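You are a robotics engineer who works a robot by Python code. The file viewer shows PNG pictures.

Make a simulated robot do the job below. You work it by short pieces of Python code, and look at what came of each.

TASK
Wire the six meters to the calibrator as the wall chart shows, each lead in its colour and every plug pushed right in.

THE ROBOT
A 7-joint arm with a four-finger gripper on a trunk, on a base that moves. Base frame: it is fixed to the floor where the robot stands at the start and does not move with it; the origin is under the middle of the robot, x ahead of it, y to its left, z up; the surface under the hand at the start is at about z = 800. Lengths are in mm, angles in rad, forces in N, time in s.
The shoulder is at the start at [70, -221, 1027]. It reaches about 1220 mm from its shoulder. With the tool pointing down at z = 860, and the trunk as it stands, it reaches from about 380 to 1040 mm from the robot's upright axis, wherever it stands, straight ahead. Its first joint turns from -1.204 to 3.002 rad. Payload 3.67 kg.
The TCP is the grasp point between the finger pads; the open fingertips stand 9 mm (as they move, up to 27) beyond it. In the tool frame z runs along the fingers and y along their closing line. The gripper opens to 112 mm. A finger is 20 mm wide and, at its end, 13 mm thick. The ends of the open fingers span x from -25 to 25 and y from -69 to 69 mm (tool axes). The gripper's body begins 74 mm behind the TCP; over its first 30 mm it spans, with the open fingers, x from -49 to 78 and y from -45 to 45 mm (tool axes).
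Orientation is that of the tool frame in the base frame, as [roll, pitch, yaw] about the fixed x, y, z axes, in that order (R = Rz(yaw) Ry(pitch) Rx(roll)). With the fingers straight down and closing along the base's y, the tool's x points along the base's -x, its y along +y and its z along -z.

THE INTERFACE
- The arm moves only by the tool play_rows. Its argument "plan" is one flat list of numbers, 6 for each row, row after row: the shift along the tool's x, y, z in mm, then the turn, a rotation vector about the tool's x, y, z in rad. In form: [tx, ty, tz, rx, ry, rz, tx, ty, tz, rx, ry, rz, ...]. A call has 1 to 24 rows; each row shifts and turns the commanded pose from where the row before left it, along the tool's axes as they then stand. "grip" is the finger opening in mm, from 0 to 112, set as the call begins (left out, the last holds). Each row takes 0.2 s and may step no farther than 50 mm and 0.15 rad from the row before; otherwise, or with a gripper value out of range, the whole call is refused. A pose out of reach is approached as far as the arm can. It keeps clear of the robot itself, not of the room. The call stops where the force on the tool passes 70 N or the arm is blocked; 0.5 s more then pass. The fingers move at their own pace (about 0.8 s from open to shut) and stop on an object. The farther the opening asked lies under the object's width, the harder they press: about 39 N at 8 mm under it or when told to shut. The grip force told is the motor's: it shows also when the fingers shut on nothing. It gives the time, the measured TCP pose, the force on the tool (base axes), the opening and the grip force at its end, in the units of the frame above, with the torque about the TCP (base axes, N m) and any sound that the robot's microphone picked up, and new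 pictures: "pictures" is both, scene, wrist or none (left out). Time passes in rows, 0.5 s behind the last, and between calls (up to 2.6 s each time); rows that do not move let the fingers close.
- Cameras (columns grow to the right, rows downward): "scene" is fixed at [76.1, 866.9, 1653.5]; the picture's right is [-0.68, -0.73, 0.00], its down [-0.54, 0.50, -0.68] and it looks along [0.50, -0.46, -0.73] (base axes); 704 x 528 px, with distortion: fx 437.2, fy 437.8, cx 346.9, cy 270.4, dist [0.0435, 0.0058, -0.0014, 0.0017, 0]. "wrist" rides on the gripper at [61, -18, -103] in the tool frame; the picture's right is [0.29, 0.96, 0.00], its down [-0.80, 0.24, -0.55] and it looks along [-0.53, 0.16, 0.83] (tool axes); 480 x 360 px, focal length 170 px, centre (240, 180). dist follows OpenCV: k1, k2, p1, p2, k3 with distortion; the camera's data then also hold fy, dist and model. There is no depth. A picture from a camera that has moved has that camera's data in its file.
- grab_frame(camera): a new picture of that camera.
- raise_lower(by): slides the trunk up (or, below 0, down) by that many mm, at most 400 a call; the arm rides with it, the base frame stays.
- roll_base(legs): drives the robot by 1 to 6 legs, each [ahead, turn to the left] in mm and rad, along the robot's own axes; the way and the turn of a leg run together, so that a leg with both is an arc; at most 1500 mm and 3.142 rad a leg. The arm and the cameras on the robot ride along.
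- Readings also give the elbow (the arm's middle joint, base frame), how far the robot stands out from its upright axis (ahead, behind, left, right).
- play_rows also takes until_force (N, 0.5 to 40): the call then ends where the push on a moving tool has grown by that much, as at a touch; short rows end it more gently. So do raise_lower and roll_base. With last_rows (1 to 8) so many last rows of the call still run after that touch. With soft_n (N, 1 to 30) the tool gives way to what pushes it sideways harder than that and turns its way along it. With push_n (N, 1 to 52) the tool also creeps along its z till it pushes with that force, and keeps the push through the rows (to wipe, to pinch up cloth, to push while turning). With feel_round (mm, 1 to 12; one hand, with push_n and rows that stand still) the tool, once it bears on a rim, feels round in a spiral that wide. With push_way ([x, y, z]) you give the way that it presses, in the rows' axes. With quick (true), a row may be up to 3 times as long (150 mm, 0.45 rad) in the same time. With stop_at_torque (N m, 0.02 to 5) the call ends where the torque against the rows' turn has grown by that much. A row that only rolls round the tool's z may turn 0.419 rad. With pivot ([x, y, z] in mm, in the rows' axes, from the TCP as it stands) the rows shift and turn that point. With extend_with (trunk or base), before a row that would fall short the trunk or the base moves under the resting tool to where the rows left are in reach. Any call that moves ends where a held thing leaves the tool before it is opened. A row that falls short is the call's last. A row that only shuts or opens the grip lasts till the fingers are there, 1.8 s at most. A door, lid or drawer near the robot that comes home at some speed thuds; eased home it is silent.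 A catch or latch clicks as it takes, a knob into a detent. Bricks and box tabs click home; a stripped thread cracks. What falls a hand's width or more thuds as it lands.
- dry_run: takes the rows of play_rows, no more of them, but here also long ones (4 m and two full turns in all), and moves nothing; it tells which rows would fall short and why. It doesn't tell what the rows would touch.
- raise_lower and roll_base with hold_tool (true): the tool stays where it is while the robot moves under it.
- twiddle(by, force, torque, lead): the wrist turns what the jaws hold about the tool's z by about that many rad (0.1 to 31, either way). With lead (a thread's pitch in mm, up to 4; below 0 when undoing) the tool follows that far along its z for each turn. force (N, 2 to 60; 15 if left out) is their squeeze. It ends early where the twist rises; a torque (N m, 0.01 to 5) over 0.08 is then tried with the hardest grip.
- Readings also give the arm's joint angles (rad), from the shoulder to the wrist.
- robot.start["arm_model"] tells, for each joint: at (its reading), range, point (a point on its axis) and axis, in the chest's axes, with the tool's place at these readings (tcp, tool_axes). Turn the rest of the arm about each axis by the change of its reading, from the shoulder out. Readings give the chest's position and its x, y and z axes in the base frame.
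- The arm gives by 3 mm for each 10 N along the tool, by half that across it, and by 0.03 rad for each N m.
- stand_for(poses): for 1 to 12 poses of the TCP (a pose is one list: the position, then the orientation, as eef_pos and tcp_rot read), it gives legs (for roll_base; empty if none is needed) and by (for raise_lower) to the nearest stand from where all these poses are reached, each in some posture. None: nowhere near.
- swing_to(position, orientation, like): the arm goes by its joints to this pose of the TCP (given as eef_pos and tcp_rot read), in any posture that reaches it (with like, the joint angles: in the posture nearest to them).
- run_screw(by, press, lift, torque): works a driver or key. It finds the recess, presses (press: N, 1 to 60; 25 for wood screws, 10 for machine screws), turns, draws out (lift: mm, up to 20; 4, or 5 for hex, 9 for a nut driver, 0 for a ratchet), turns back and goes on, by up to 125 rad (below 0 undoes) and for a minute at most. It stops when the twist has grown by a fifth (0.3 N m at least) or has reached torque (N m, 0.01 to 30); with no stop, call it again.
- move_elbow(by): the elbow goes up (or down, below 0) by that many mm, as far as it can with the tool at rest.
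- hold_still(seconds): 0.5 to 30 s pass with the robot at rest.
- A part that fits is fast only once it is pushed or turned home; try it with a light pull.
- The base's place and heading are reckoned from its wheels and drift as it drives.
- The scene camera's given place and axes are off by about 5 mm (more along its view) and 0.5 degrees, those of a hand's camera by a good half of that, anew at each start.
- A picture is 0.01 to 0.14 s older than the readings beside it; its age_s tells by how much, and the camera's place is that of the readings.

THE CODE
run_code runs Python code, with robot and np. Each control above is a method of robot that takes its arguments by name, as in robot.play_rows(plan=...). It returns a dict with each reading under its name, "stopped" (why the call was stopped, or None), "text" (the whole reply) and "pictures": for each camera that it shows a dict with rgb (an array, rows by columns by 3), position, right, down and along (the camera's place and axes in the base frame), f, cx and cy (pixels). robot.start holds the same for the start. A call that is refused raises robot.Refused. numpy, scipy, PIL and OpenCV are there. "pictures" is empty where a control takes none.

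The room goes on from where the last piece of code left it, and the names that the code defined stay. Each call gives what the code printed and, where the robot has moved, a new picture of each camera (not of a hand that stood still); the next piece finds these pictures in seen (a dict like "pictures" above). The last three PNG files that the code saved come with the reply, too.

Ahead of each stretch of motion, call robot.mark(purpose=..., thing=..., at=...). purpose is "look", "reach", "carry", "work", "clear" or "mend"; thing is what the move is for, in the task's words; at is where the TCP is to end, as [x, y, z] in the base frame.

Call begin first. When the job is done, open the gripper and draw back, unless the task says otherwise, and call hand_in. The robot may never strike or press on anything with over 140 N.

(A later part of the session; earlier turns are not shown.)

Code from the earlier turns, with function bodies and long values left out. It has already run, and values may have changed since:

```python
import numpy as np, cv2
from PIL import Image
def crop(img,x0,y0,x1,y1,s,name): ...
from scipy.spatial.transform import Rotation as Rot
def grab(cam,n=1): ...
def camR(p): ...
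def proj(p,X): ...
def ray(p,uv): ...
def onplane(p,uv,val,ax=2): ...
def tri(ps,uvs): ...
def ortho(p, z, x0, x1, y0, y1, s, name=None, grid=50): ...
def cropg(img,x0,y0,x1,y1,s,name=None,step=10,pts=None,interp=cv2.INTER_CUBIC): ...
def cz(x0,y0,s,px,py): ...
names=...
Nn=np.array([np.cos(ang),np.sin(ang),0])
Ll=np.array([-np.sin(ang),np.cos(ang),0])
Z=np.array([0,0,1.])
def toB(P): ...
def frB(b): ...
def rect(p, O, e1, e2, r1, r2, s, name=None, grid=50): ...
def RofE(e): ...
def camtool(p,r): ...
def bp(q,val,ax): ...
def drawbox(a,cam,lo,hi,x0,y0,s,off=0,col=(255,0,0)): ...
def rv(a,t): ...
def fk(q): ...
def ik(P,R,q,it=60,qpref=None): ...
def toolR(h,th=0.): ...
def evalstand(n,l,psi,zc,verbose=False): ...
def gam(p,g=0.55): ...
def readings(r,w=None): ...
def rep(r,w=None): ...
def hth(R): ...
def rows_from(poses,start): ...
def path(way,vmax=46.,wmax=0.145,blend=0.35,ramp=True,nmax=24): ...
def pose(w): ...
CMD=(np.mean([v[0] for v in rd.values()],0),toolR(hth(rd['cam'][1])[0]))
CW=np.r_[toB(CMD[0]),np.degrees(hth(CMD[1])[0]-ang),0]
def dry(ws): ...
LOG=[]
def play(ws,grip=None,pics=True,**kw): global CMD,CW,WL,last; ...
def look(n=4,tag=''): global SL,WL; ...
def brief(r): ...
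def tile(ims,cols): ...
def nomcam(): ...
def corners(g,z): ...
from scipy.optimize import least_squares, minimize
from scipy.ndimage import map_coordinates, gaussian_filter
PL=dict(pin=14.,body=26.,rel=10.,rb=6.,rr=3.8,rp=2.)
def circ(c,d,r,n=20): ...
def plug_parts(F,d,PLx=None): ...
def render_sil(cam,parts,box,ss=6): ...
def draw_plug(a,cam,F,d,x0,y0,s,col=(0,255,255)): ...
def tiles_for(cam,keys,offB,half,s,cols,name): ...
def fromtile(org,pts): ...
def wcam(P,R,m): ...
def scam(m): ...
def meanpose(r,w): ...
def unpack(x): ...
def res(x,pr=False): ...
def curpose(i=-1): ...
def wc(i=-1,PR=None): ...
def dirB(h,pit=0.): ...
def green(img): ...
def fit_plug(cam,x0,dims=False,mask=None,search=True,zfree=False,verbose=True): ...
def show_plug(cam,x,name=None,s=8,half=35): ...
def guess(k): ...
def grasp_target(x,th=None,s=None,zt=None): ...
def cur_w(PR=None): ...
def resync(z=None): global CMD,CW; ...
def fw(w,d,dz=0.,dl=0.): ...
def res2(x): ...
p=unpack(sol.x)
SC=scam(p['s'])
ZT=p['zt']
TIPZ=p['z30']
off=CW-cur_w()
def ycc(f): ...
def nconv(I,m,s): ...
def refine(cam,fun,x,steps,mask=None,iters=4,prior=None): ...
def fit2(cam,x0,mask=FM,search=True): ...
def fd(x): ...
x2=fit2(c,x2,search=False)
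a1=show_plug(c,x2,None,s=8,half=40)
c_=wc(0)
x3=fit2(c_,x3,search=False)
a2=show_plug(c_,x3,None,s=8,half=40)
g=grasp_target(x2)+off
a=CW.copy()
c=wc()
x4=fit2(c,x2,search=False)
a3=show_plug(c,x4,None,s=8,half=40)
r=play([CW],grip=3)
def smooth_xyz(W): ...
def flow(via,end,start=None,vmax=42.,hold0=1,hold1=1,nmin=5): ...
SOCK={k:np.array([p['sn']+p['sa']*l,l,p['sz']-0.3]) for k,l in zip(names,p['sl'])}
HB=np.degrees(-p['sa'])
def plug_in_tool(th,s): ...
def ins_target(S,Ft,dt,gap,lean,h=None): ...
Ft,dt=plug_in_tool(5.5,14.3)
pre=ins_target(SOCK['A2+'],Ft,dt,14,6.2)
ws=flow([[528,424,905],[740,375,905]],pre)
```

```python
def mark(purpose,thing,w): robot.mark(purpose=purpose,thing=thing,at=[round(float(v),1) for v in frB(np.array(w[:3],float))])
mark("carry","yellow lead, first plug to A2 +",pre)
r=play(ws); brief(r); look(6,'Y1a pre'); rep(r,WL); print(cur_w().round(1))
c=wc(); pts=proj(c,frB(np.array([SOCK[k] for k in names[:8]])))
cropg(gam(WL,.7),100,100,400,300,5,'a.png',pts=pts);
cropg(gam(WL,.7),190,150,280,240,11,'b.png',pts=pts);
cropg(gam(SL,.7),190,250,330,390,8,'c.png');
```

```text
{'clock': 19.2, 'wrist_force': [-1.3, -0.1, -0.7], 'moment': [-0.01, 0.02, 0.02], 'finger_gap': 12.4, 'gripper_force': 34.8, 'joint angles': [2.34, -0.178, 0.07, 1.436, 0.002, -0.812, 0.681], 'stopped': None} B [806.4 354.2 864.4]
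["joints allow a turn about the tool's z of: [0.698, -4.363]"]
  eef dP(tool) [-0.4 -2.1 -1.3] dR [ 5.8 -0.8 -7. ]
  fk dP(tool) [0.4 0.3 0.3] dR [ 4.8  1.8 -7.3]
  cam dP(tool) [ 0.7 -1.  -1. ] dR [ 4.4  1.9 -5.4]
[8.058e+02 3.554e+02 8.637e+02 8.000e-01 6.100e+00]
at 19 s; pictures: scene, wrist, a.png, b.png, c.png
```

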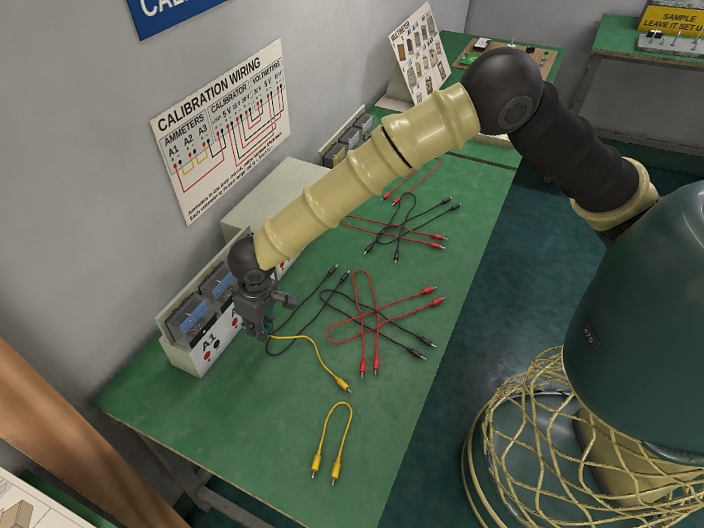

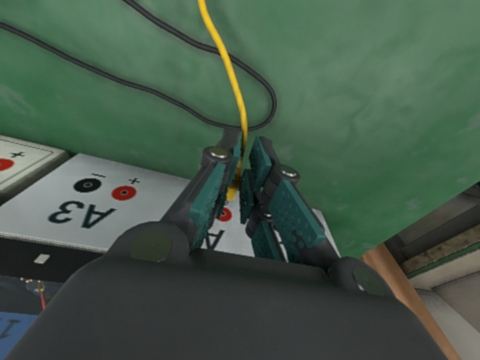

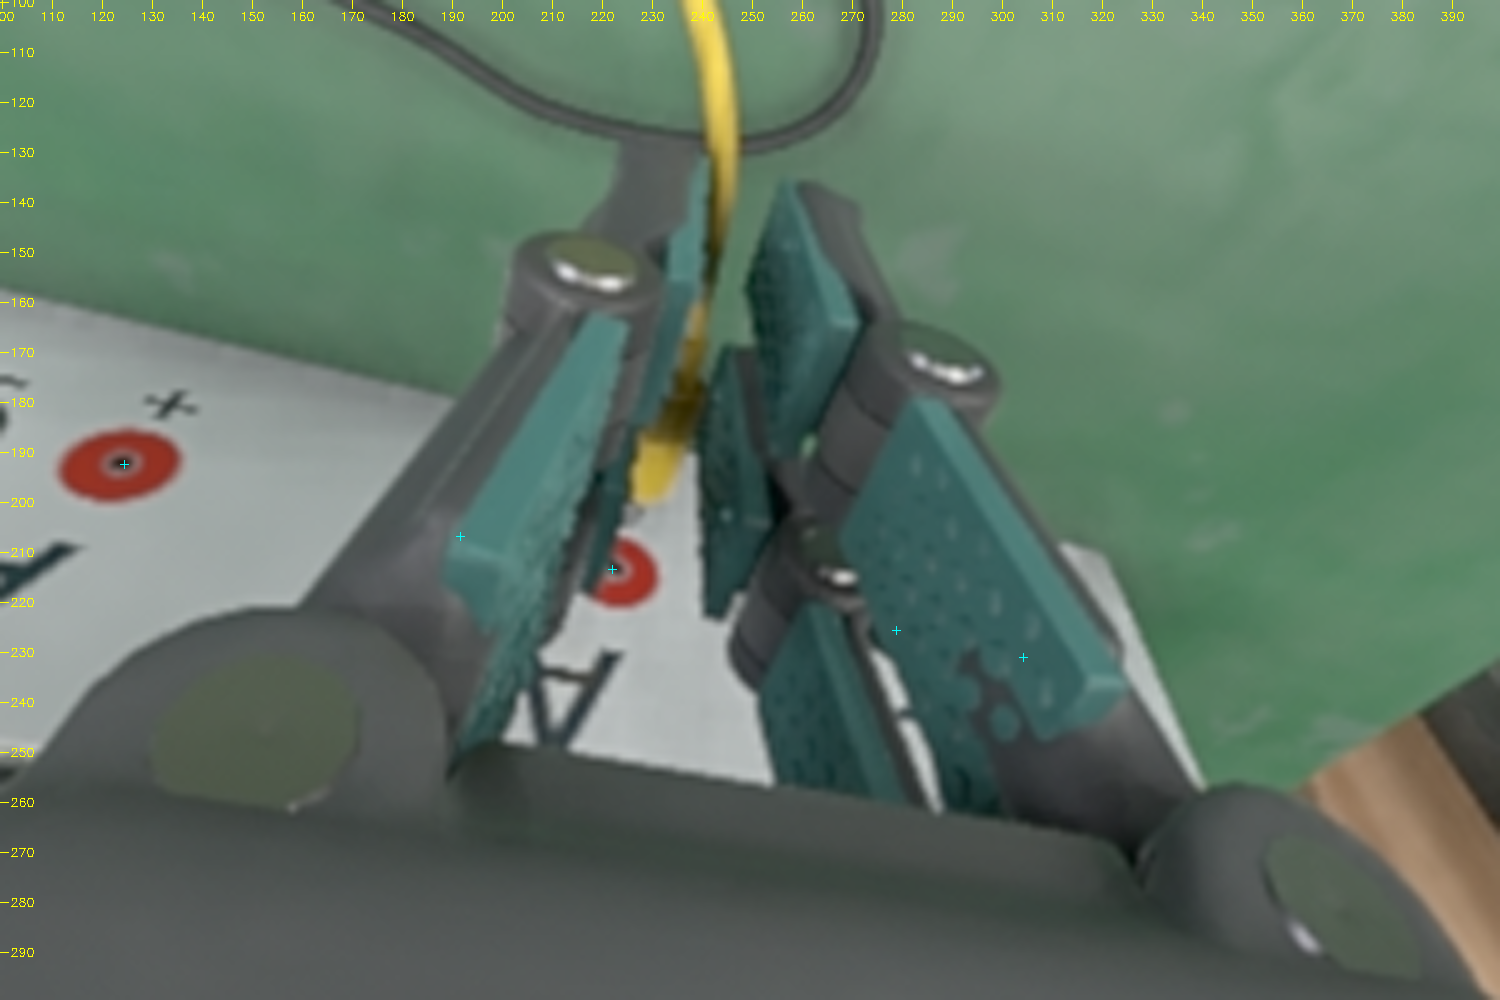

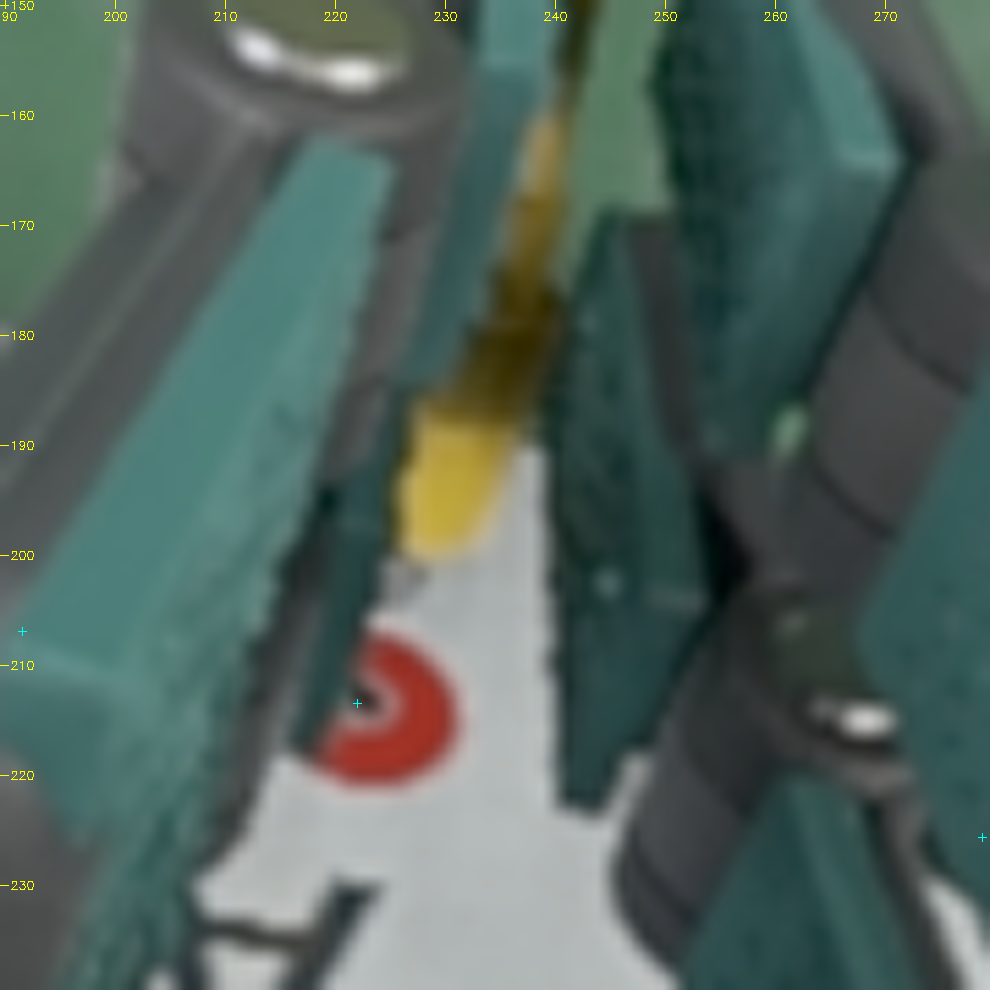

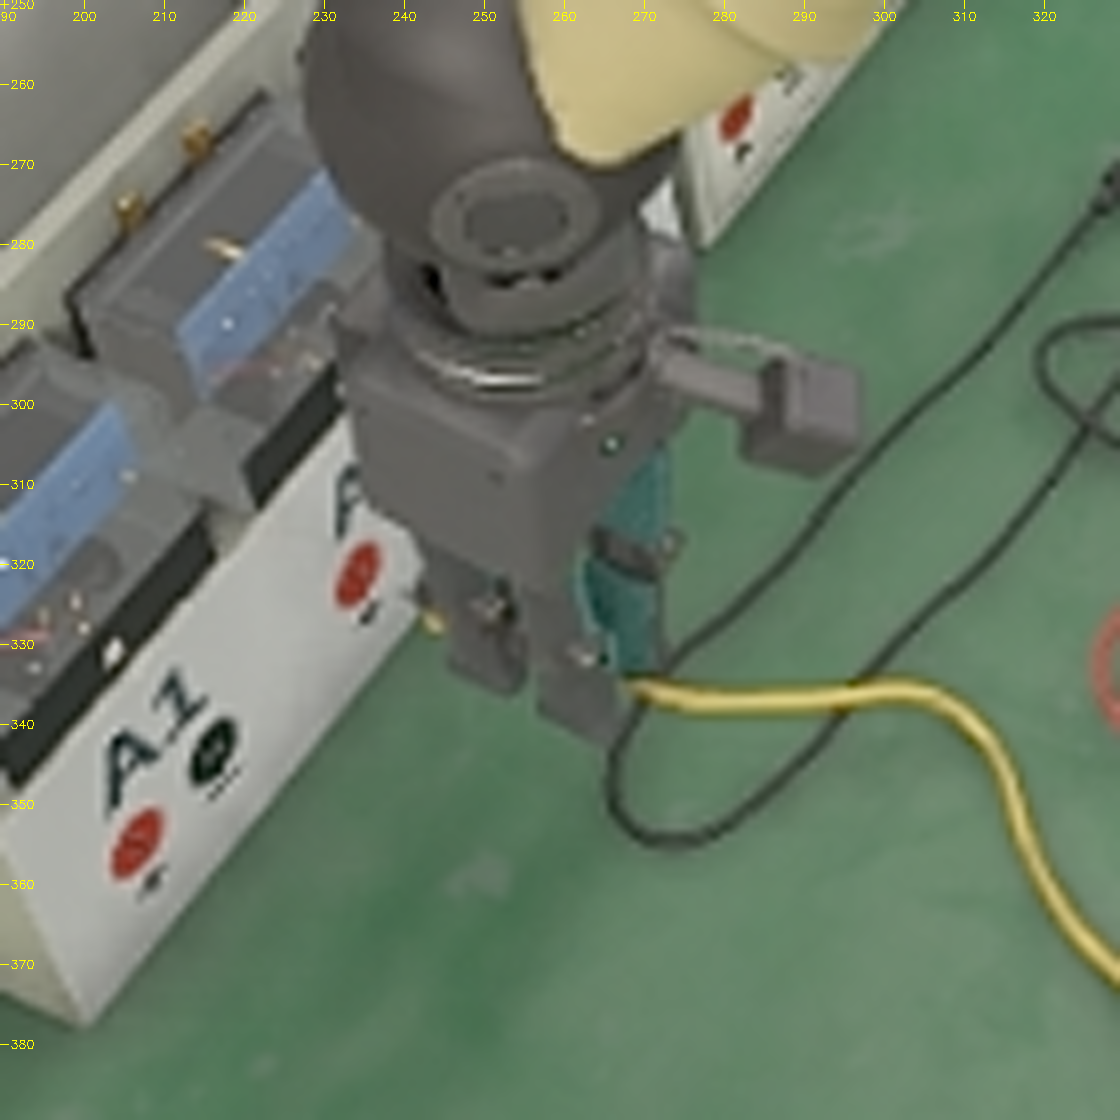

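```python
CM=np.ones((360,480),np.uint8)
for poly in([(222,125),(243,128),(241,165),(238,188),(233,202),(225,203),(217,220),(209,230),(200,252),(150,260),(0,360),(0,345),(70,270),(100,254),(120,228),(157,219),(199,168),(200,146)],
            [(255,133),(274,138),(280,162),(301,171),(328,228),(341,254),(375,264),(395,292),(480,350),(480,360),(0,360),(150,245),(254,256),(244,225),(238,222),(238,188),(246,155)]):
    cv2.fillPoly(CM,[np.array(poly,np.int32)],0)
RD=9.9
def camB(c):
    q=dict(c); q['position']=toB(c['position'])
    for k in('right','down','along'): q[k]=toB(c[k])
    return q
def samp(img,u): return np.stack([map_coordinates(img[...,k],[u[...,1],u[...,0]],order=1,mode='nearest') for k in range(3)],-1)
def ring_edges(c,k,mask,shift,rng=3.5):
    cb=camB(c); S=SOCK[k]-shift; t=np.linspace(0,2*np.pi,48,endpoint=False); rr=np.linspace(RD-rng,RD+rng+.5,33)
    e=np.stack([p['sa']*np.cos(t),np.cos(t),np.sin(t)],-1); u=proj(cb,S+rr[None,:,None]*e[:,None,:]); out=[]
    for j in range(len(t)):
        uu=u[j]
        if uu.min()<2 or uu[:,0].max()>477 or uu[:,1].max()>357: continue
        if mask[np.round(uu[:,1]).astype(int),np.round(uu[:,0]).astype(int)][4:-4].min()==0: continue
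        v=samp(c['rgbf'],uu); y=v@[.299,.587,.114]; yo=y[-5:].mean(); vi=v[2:8].mean(0); yi=y[2:10].min()
        if yo<70 or yi>0.72*yo or np.ptp(v[-3:].mean(0))>0.22*yo+8: continue
        if k[-1]=='+' and not(vi[0]>1.5*vi[1]): continue
        if k[-1]=='-' and not(vi.max()<0.5*yo and np.ptp(vi)<25): continue
        th=(yi+yo)/2; idx=np.nonzero((y[:-1]<th)&(y[1:]>=th))[0]
        if len(idx)==0: continue
        i=idx[-1]; f=(th-y[i])/(y[i+1]-y[i]); out.append(uu[i]+(uu[i+1]-uu[i])*f)
    return np.array(out).reshape(-1,2)
def locate(c,mask,target=None,freeR=False,free_l=False,show=None):
    """shift of the hand (bench axes) that makes the socket rings fit"""
    global RD
    cb=camB(c); sh=np.zeros(3)
    for it in range(3):
        E={k:ring_edges(c,k,mask,sh,3.5 if it==0 else 2.8) for k in names if abs(SOCK[k][1]-cb['position'][1])<200}
        E={k:v for k,v in E.items() if len(v)>=8}
        if not E: print('no rings'); return sh
        D={k:ray(cb,v) for k,v in E.items()}; ks=list(E)
        def f(x):
            C=cb['position']+x[:3]; out=[]; Rr=Rot.from_rotvec(x[4:7]).as_matrix()
            for j,k in enumerate(ks):
                d=D[k]@Rr.T; S=SOCK[k]+[0,x[7+j],0]; nn=np.array([1,-p['sa'],0]); X=C+d*(((S-C)@nn)/(d@nn))[:,None]
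                out.append((np.linalg.norm(X-S,axis=1)-RD-x[3])/0.45)
            return np.r_[np.concatenate(out),x[:3]/[1.2,1.5,0.8],x[3]/(1. if freeR else .08),x[4:7]/[.0015,.0015,.003],x[7:]/0.3]
        s=least_squares(f,np.r_[sh,np.zeros(4+len(ks))],loss='soft_l1'); sh=s.x[:3]
    sd=np.sqrt(np.diag(np.linalg.inv(s.jac.T@s.jac)))
    Rr=Rot.from_rotvec(s.x[4:7]).as_matrix(); eff=sh.copy()
    if target is not None:
        v=SOCK[target]-cb['position']; eff=sh+(Rr@v-v)-([0,s.x[7+ks.index(target)],0] if target in ks else 0)
    print('rings',{k:len(v) for k,v in E.items()},'shift',sh.round(2),'eff',eff.round(2),'sd',sd[:3].round(2),'dR',round(s.x[3],2),'rot',(s.x[4:7]*1e3).round(1),'dl',s.x[7:].round(2),'rms',round(float(np.sqrt((s.fun**2).mean())),2))
    if show: cropg(np.clip((c['rgbf']/255)**.7*255,0,255).astype(np.uint8),0,130,330,260,5,show,step=20,pts=np.vstack(list(E.values()))[::2])
    return eff
eff=locate(c,CM,'A2+',freeR=True,show='a.png')
def ct(i=-1): 
    c=wc(i,(np.zeros(3),np.eye(3))); return c
def show_hand(i,Ft,dt,name=None,s=12):
    c=ct(i); a=cropg(gam(LOG[i]['W'],.7),205,160,255,225,s); draw_plug(a,c,Ft,dt,205,160,s)
    if name: Image.fromarray(a).save(name)
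    return a
Image.fromarray(tile([show_hand(-2,Ft,dt),show_hand(-1,Ft,dt)],2)).save('b.png')
```

```text
rings {'A2+': 26, 'A3+': 48, 'A3-': 48, 'L+': 17} shift [ 0.97 -0.24 -0.64] eff [ 0.88 -0.24 -0.73] sd [0.45 0.48 0.4 ] dR -0.25 rot [0.7 0.7 0. ] dl [ 0.08 -0.18  0.32 -0.15] rms 0.42
at 19 s; pictures: a.png, b.png
```

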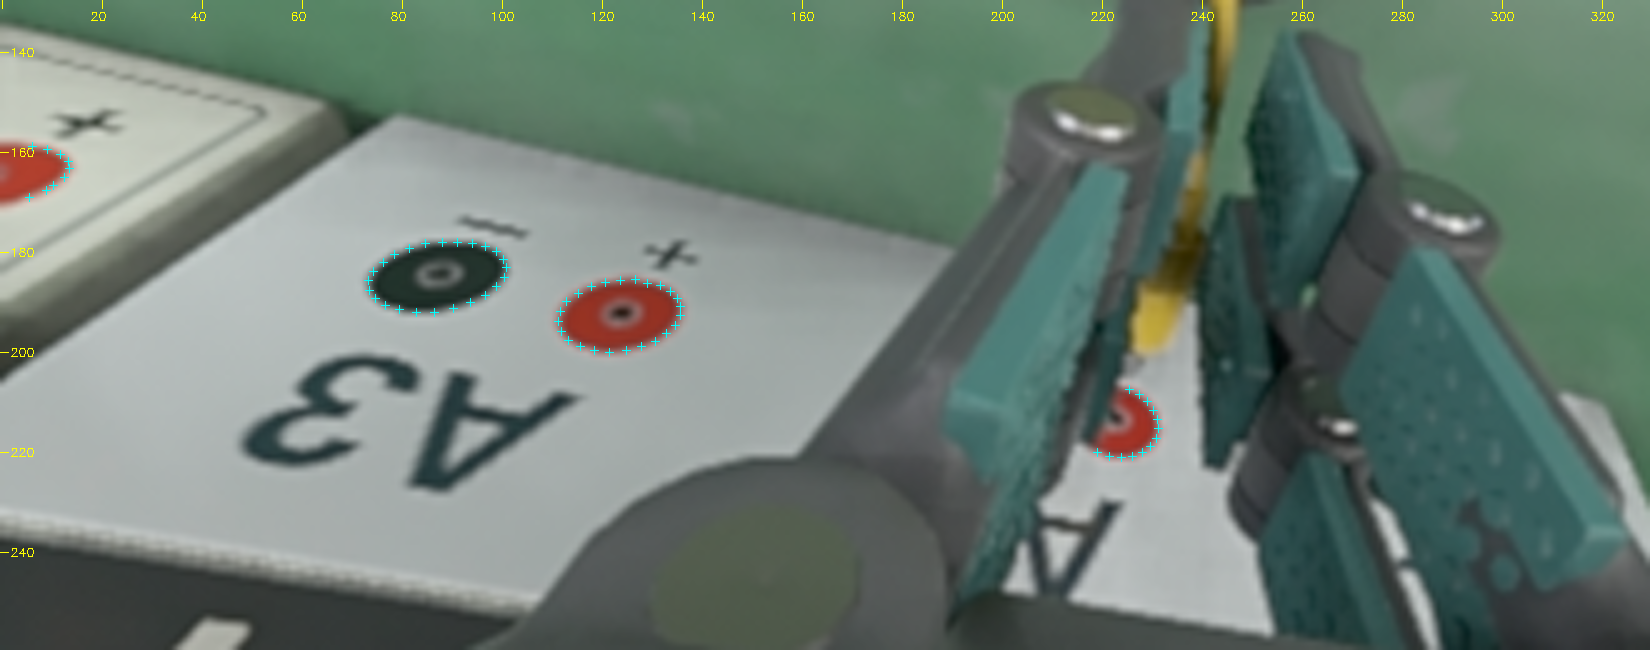

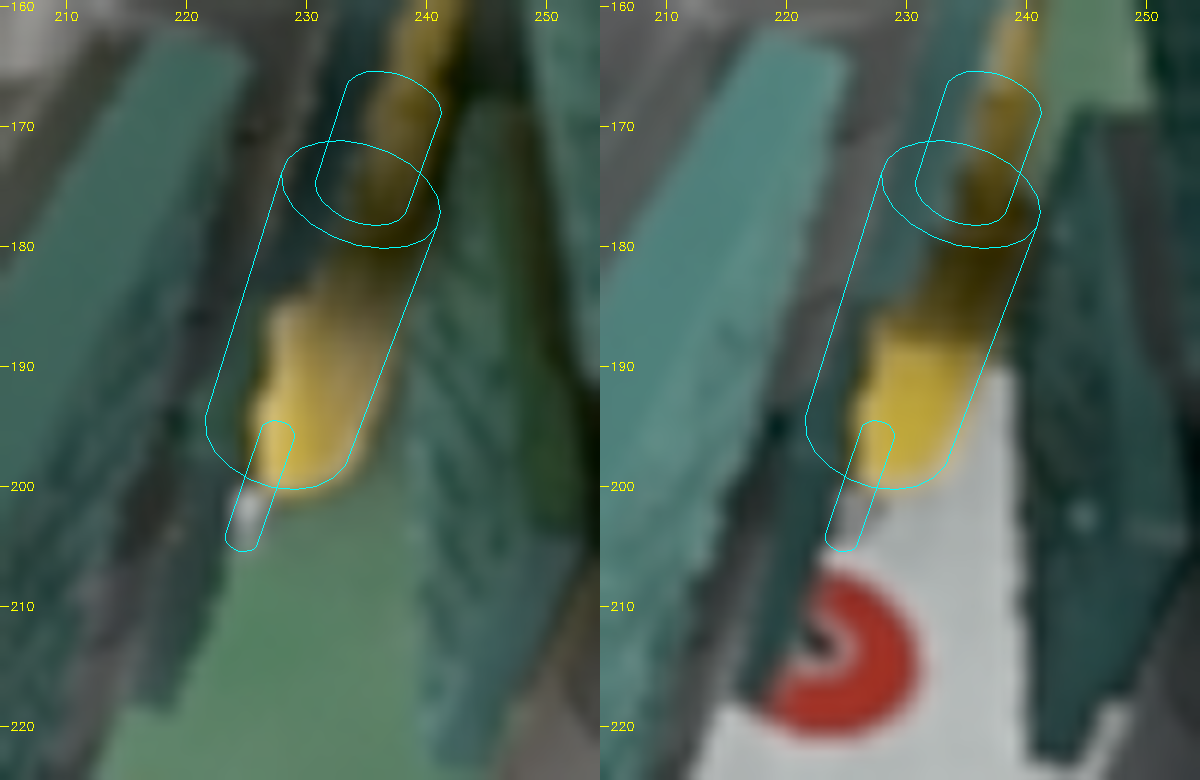

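```python
RD=9.65
def tip_err(k,Ft,dt,eff,i=-1):
    P,R=curpose(i); tip=toB(P+R@(Ft+dt*PL['pin']))+eff; return SOCK[k]-tip, toB(R@dt)
Ft=Ft+dt*0.3+[0,0,-0.2]
e,dd=tip_err('A2+',Ft,dt,eff); print(e.round(2),dd.round(3))
dB=np.array([np.cos(np.radians(HB)),np.sin(np.radians(HB)),0,0,0])
W0=CW+np.r_[e,0,0]     # command that puts the tip at the mouth
mark("work","yellow lead, first plug into A2 +",W0+dB*14)
ws=[W0+dB*d for d in(-9,-4,-1,2,5,8,11,14,17)]
r=play(ws,until_force=7.); brief(r); print(r['text'])
print('depth',((toB(r['eef_pos'])-W0[:3])).round(1))
look(4,'Y1a in1'); print(cur_w().round(1),W0.round(1))
c=wc(); eff2=locate(c,CM); print(tip_err('A2+',Ft,dt,eff2))
show_hand(-1,Ft,dt,'a.png'); cropg(gam(SL,.7),190,250,330,390,8,'c.png');
```

```text
[13.17  1.07 -0.03] [1.    0.013 0.011]
STOPPED stopped in row 6: the force on the tool changed by as much as was asked; the commanded pose now lies on the row's line, as far along as the tool got
{'clock': 20.9, 'wrist_force': [-0.1, -2.1, 0.3], 'moment': [0.0, -0.04, -0.12], 'finger_gap': 12.4, 'gripper_force': 34.3, 'joint angles': [2.318, -0.173, 0.058, 1.391, 0.002, -0.834, 0.684], 'stopped': "stopped in row 6: the force on the tool changed by as much as was asked; the commanded pose now lies on the row's line, as far along as the tool got"} B [820.8 357.7 863.8]
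["joints allow a turn about the tool's z of: [0.873, -4.363]", "stopped in row 6: the force on the tool changed by as much as was asked; the commanded pose now lies on the row's line, as far along as the tool got"]
clock: 20.9
eef_pos: [641.4, 624.8, 863.8]
tcp_rot: [-3.135, 0.107, -2.778]
wrist_force: [-0.1, -2.1, 0.3]
moment: [0.0, -0.04, -0.12]
finger_gap: 12.4
gripper_force: 34.3
joint angles: [2.318, -0.173, 0.058, 1.391, 0.002, -0.834, 0.684]
elbow: [399.0, 277.4, 1348.3]
joints allow a turn about the tool's z of: [0.873, -4.363]
trunk travel left (down, up): [-475.0, 365.0]
robot x, y, heading: [1.5, 3.6, 0.882]
stands out: [934.0, 280.0, 300.0, 300.0]
chest position: [0.0, 0.5, 1025.9]
chest axes: [[0.6387, 0.7695, -0.0001], [-0.7695, 0.6387, 0.0004], [0.0004, -0.0002, 1.0]]
stopped in row 6: the force on the tool changed by as much as was asked; the commanded pose now lies on the row's line, as far along as the tool got
depth [1.6 0.4 0.7]
[8.209e+02 3.581e+02 8.639e+02 1.000e-01 6.100e+00] [8.193e+02 3.574e+02 8.631e+02 4.000e-01 6.200e+00]
rings {'A2+': 16, 'A3+': 48, 'A3-': 48} shift [ 1.18 -0.99 -0.54] eff [ 1.18 -0.99 -0.54] sd [0.5  0.48 0.44] dR 0.05 rot [-0.   0.4 -0.1] dl [ 0.15 -0.3   0.12] rms 0.36
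(array([-2.25357932, -0.19869714, -0.42768706]), array([0.99993639, 0.00143494, 0.01118737]))
at 21 s; pictures: scene, wrist, a.png, c.png
```

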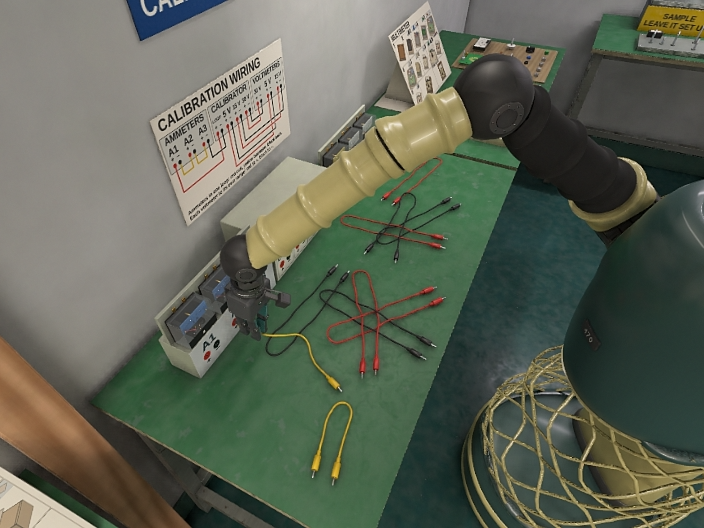

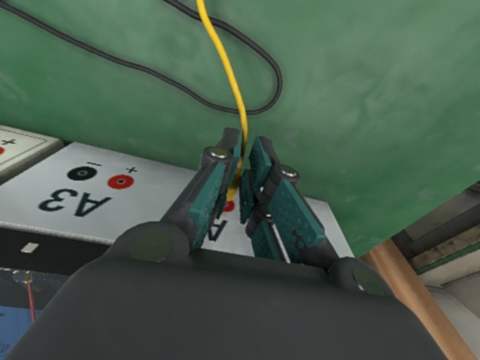

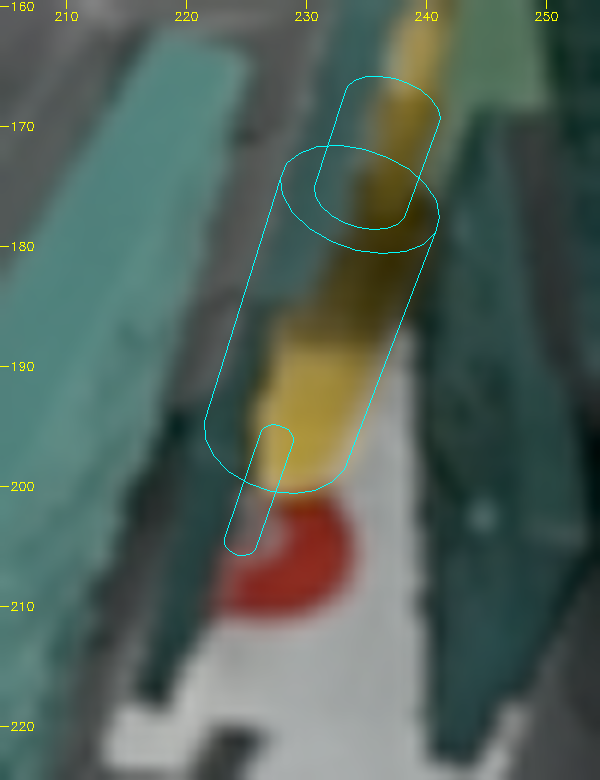

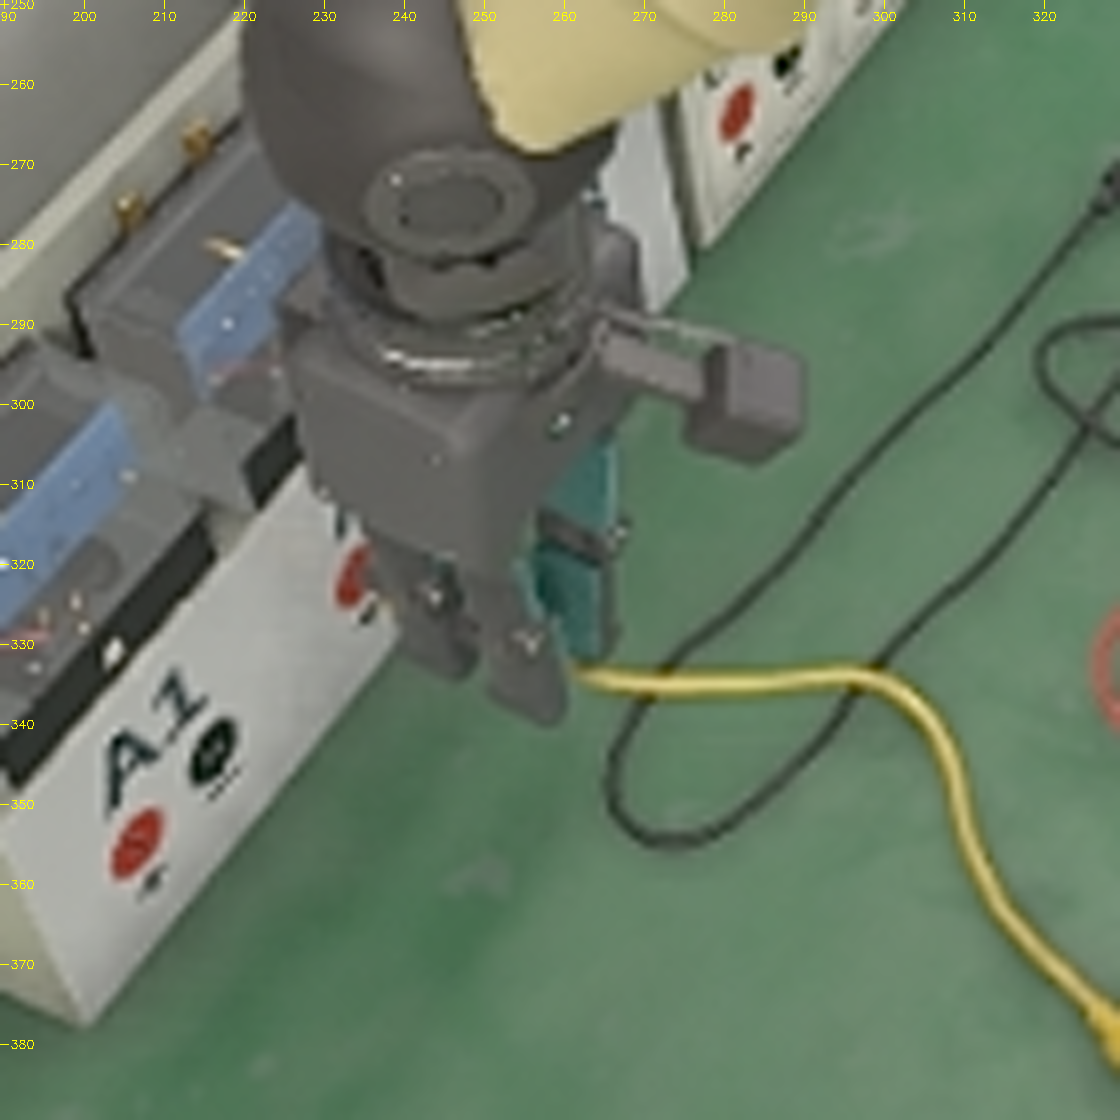

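```python
def setcmd(w):
    global CW,CMD
    CW=np.array(w,float); CMD=pose(CW)
def FB(r): return toB(np.array(r['wrist_force'])).round(1),toB(np.array(r['moment'])).round(2)
setcmd(W0+dB*1.6)
W0=W0+[0,-0.4,0,0,0]
ws=[W0+dB*d for d in(4,7,10,13,16,19)]
r=play(ws,until_force=20.); brief(r); print(FB(r))
look(4,'Y1a in2'); print((cur_w()-W0).round(1))
c=wc(); eff2=locate(c,CM); print(tip_err('A2+',Ft,dt,eff2))
show_hand(-1,Ft,dt,'a.png'); cropg(gam(SL,.7),190,250,330,390,8,'c.png');
```

```text
{'clock': 22.6, 'wrist_force': [-14.3, -9.0, 1.3], 'moment': [-0.16, 0.17, -0.08], 'finger_gap': 12.4, 'gripper_force': 34.2, 'joint angles': [2.293, -0.159, 0.052, 1.349, 0.0, -0.864, 0.672], 'stopped': None} B [834.2 357.1 863.4]
["joints allow a turn about the tool's z of: [1.047, -4.189]", 'heard: snap']
(array([-16.6,  -3.4,   1.3]), array([-0.09,  0.22, -0.08]))
[14.4 -0.1  1.4 -0.3 -0.6]
rings {'A3+': 48, 'A3-': 48} shift [ 0.24  0.62 -0.22] eff [ 0.24  0.62 -0.22] sd [0.66 0.64 0.6 ] dR 0.06 rot [ 0.2  0.6 -0.3] dl [-0.17  0.14] rms 0.39
(array([-13.79995597,  -0.5855726 ,  -0.71059395]), array([0.99999731, 0.0020429 , 0.00109943]))
at 23 s; pictures: scene, wrist, a.png, c.png
```

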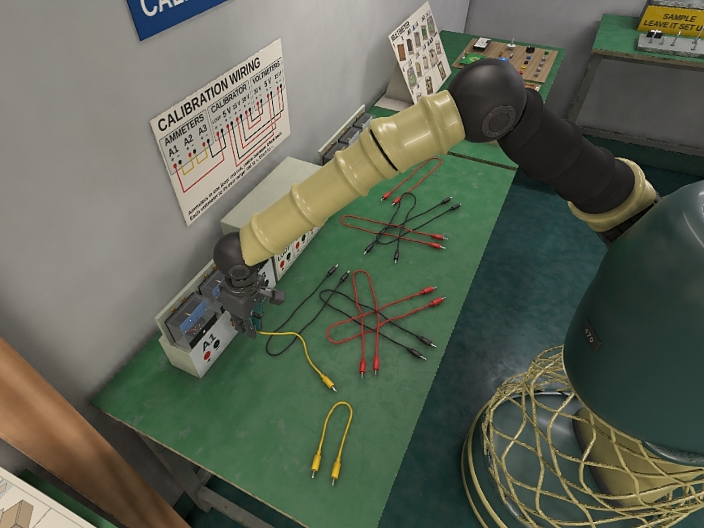

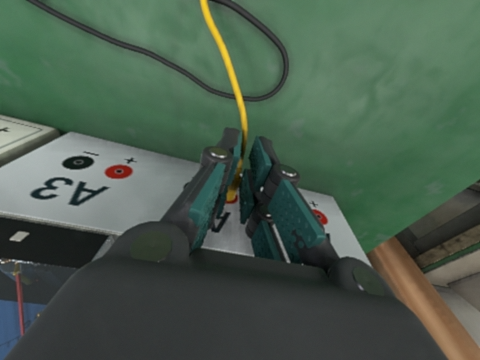

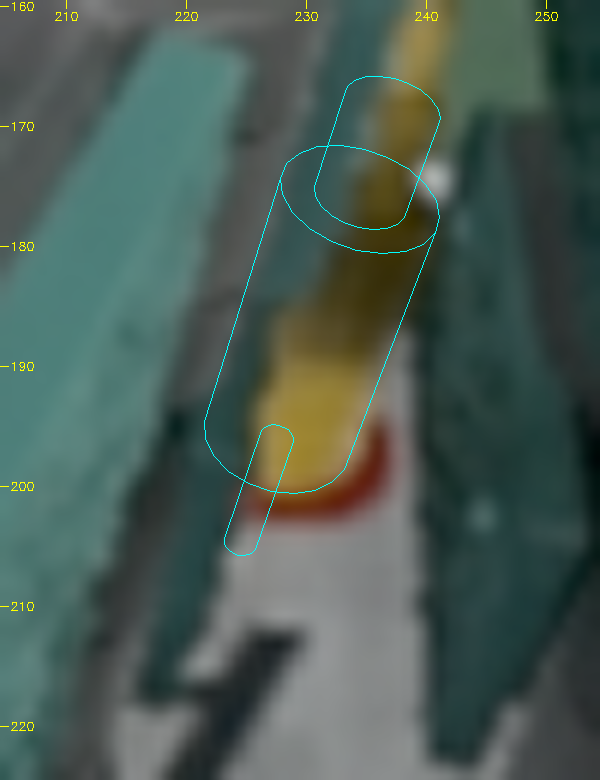

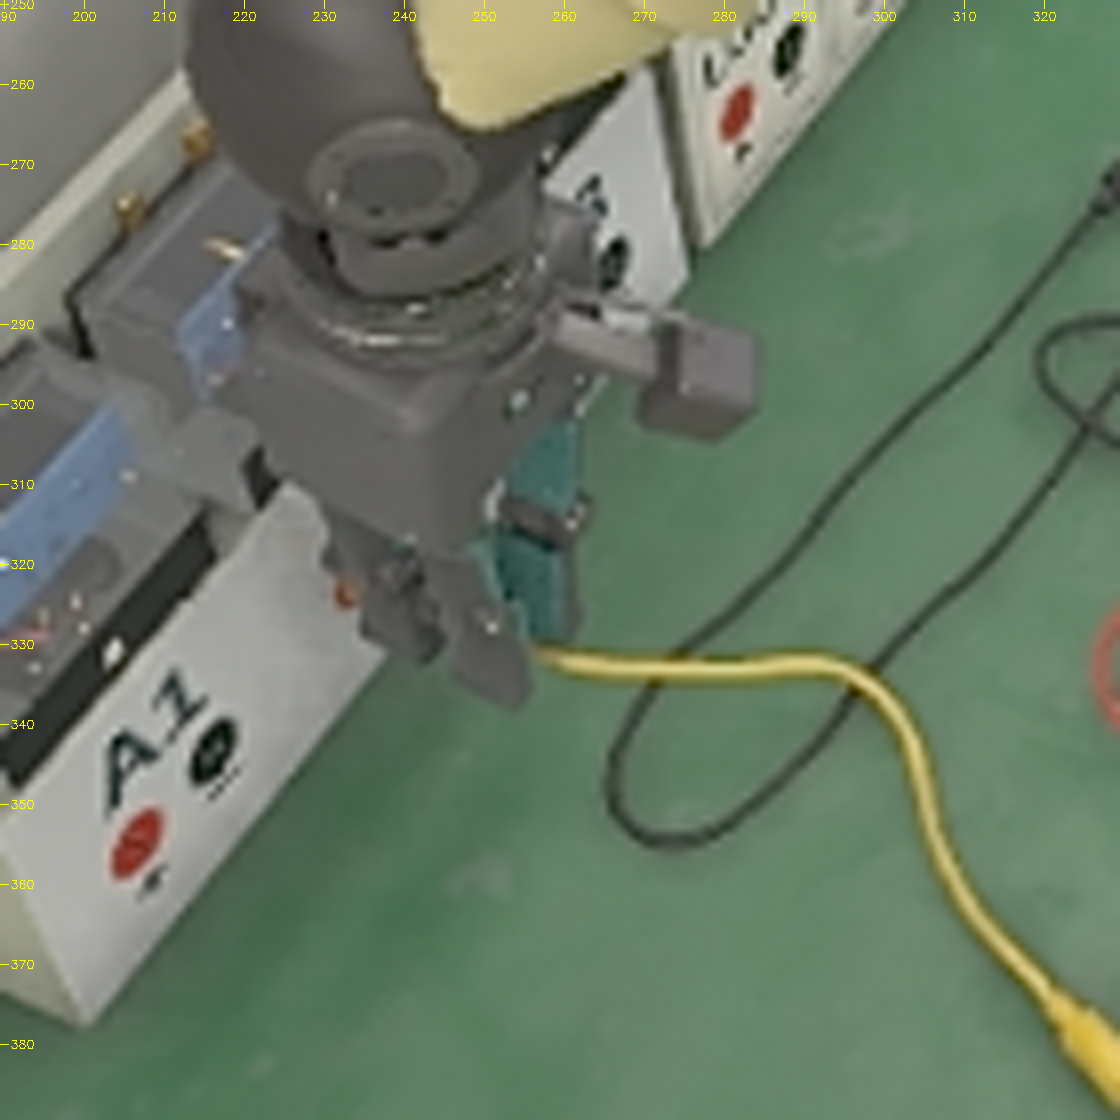

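```python
r=play([W0+dB*15,W0+dB*13.2,W0+dB*13.2]); brief(r); print(FB(r))
look(3,'Y1a pull'); print((cur_w()-W0).round(1))
c=wc(); eff2=locate(c,CM); print(tip_err('A2+',Ft,dt,eff2))
show_hand(-1,Ft,dt,'a.png')
def sc_(i=-1):
    c=dict(SC); c['rgb']=LOG[i]['S']['rgb']; c['rgbf']=LOG[i]['S']['rgbf']; return c
rect(sc_(),Z*(ZT+4),Ll,Nn,(650,100),(420,900),2.2,'b.png');
```

```text
{'clock': 23.4, 'wrist_force': [2.6, 2.4, 2.3], 'moment': [0.09, -0.09, 0.06], 'finger_gap': 12.4, 'gripper_force': 34.1, 'joint angles': [2.304, -0.162, 0.052, 1.367, -0.003, -0.838, 0.67], 'stopped': None} B [833.9 356.1 863.1]
["joints allow a turn about the tool's z of: [1.047, -4.363]"]
(array([3.3, 1.3, 2.3]), array([ 0.05, -0.12,  0.06]))
[14.2 -0.8  1.  -0.   0.3]
rings {'A3+': 48, 'A3-': 48} shift [-0.1   0.83 -0.44] eff [-0.1   0.83 -0.44] sd [0.7  0.67 0.64] dR 0.06 rot [0.1 0.7 0.4] dl [-0.19  0.15] rms 0.39
(array([-13.62357244,  -0.50850311,  -1.0591735 ]), array([0.99982354, 0.00694873, 0.01745283]))
at 23 s; pictures: scene, wrist, a.png, b.png
```

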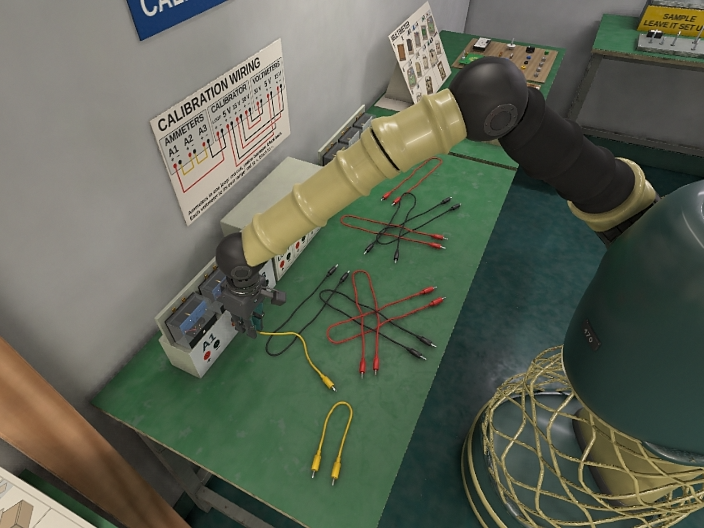

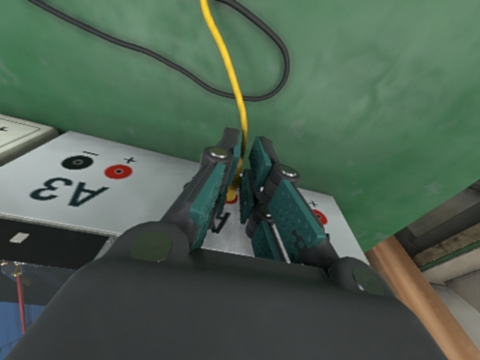

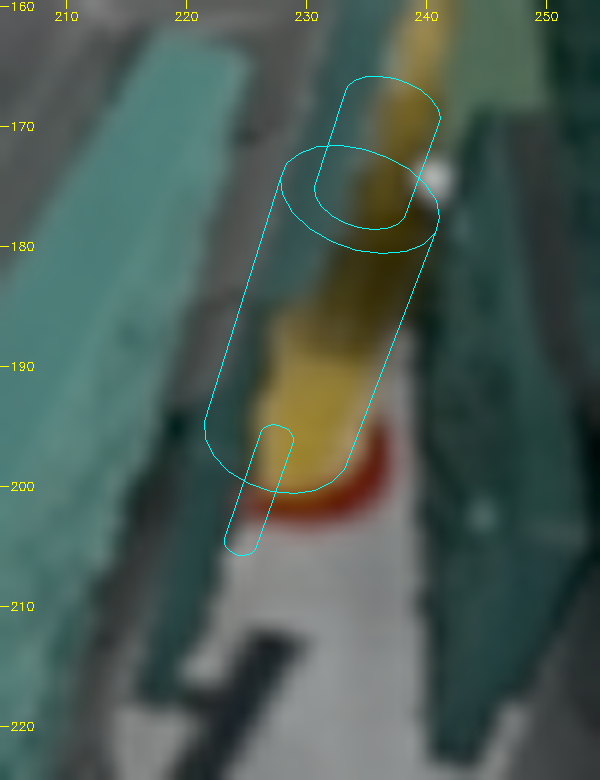

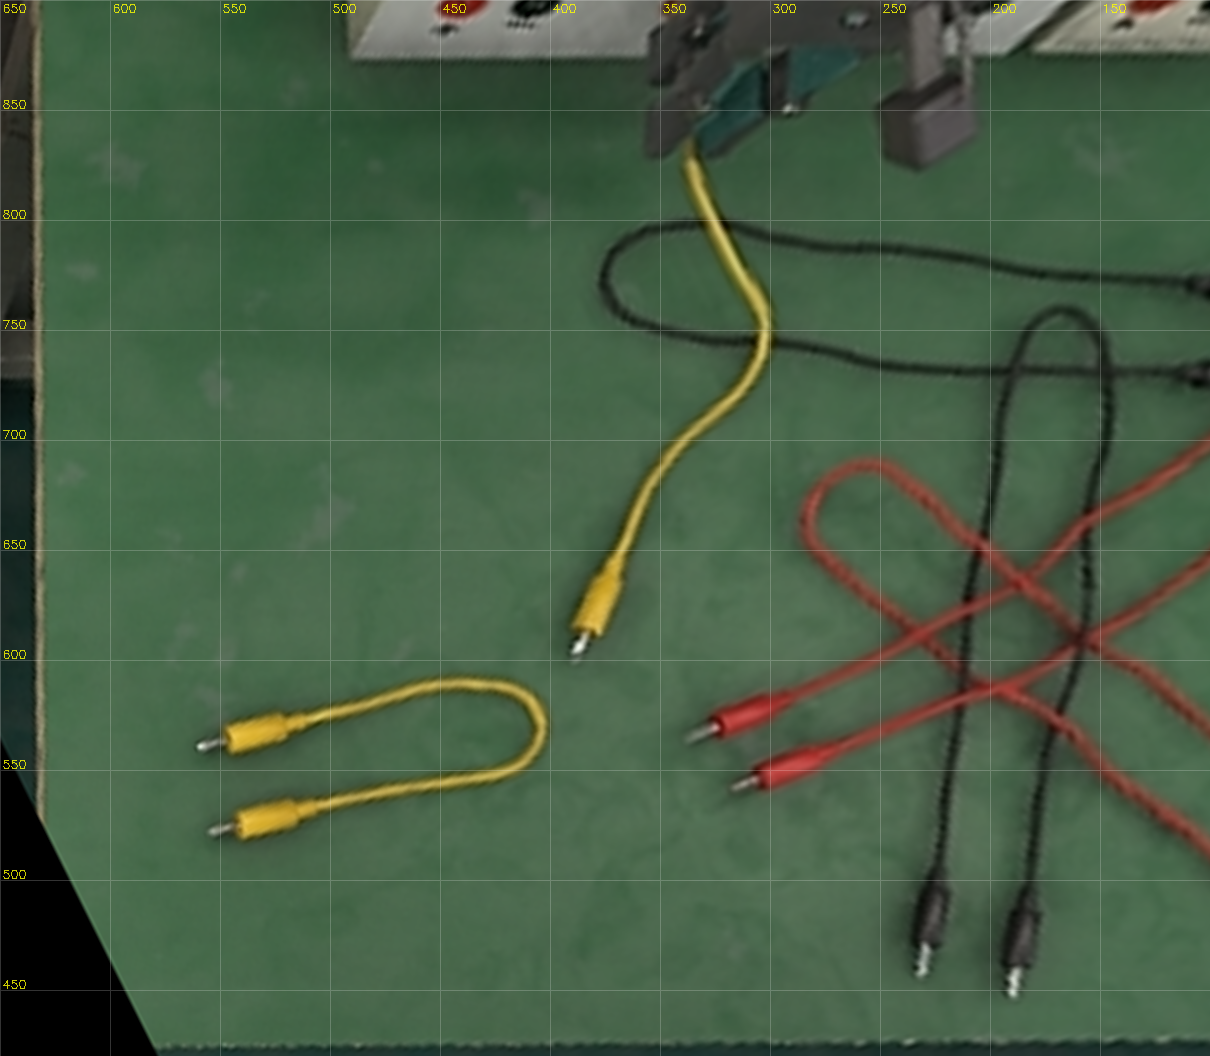

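```python
GAP=21
def release(thing):
    a=CW.copy(); end=a+[-22,0,45,0,0]; mark("clear",thing,end)
    r=play([a,a+[-1,0,7,0,0],a+[-6,0,22,0,0],a+[-15,0,37,0,0],end],grip=GAP); return r
def scene_fit(x0,i=-1):
    return fit2(sc_(i),x0,mask=None)
xs_=scene_fit([612,384,155]); show_plug(sc_(),xs_,'a.png',s=14,half=22)
r=release("yellow lead, first plug"); brief(r); look(4,'Y1a released')
cropg(gam(WL,.7),170,90,290,230,7,'b.png')
HOV=45
hov=grasp_target(xs_)+[0,0,HOV,0,0]
ws=flow([[760,362,925],[hov[0]+10,hov[1],915]],hov); print(len(ws),dry(ws))
```

```text
plug [613.18 384.32 156.59] 0.107
{'clock': 25.0, 'wrist_force': [-0.2, -0.2, 0.8], 'moment': [0.0, 0.01, 0.02], 'finger_gap': 21.2, 'gripper_force': 0.1, 'joint angles': [2.381, -0.173, 0.068, 1.407, 0.007, -0.88, 0.675], 'stopped': None} B [811.8 356.6 906.8]
["joints allow a turn about the tool's z of: [0.698, -4.363]"]
22 every row is in reach
at 25 s; pictures: scene, wrist, a.png, b.png
```

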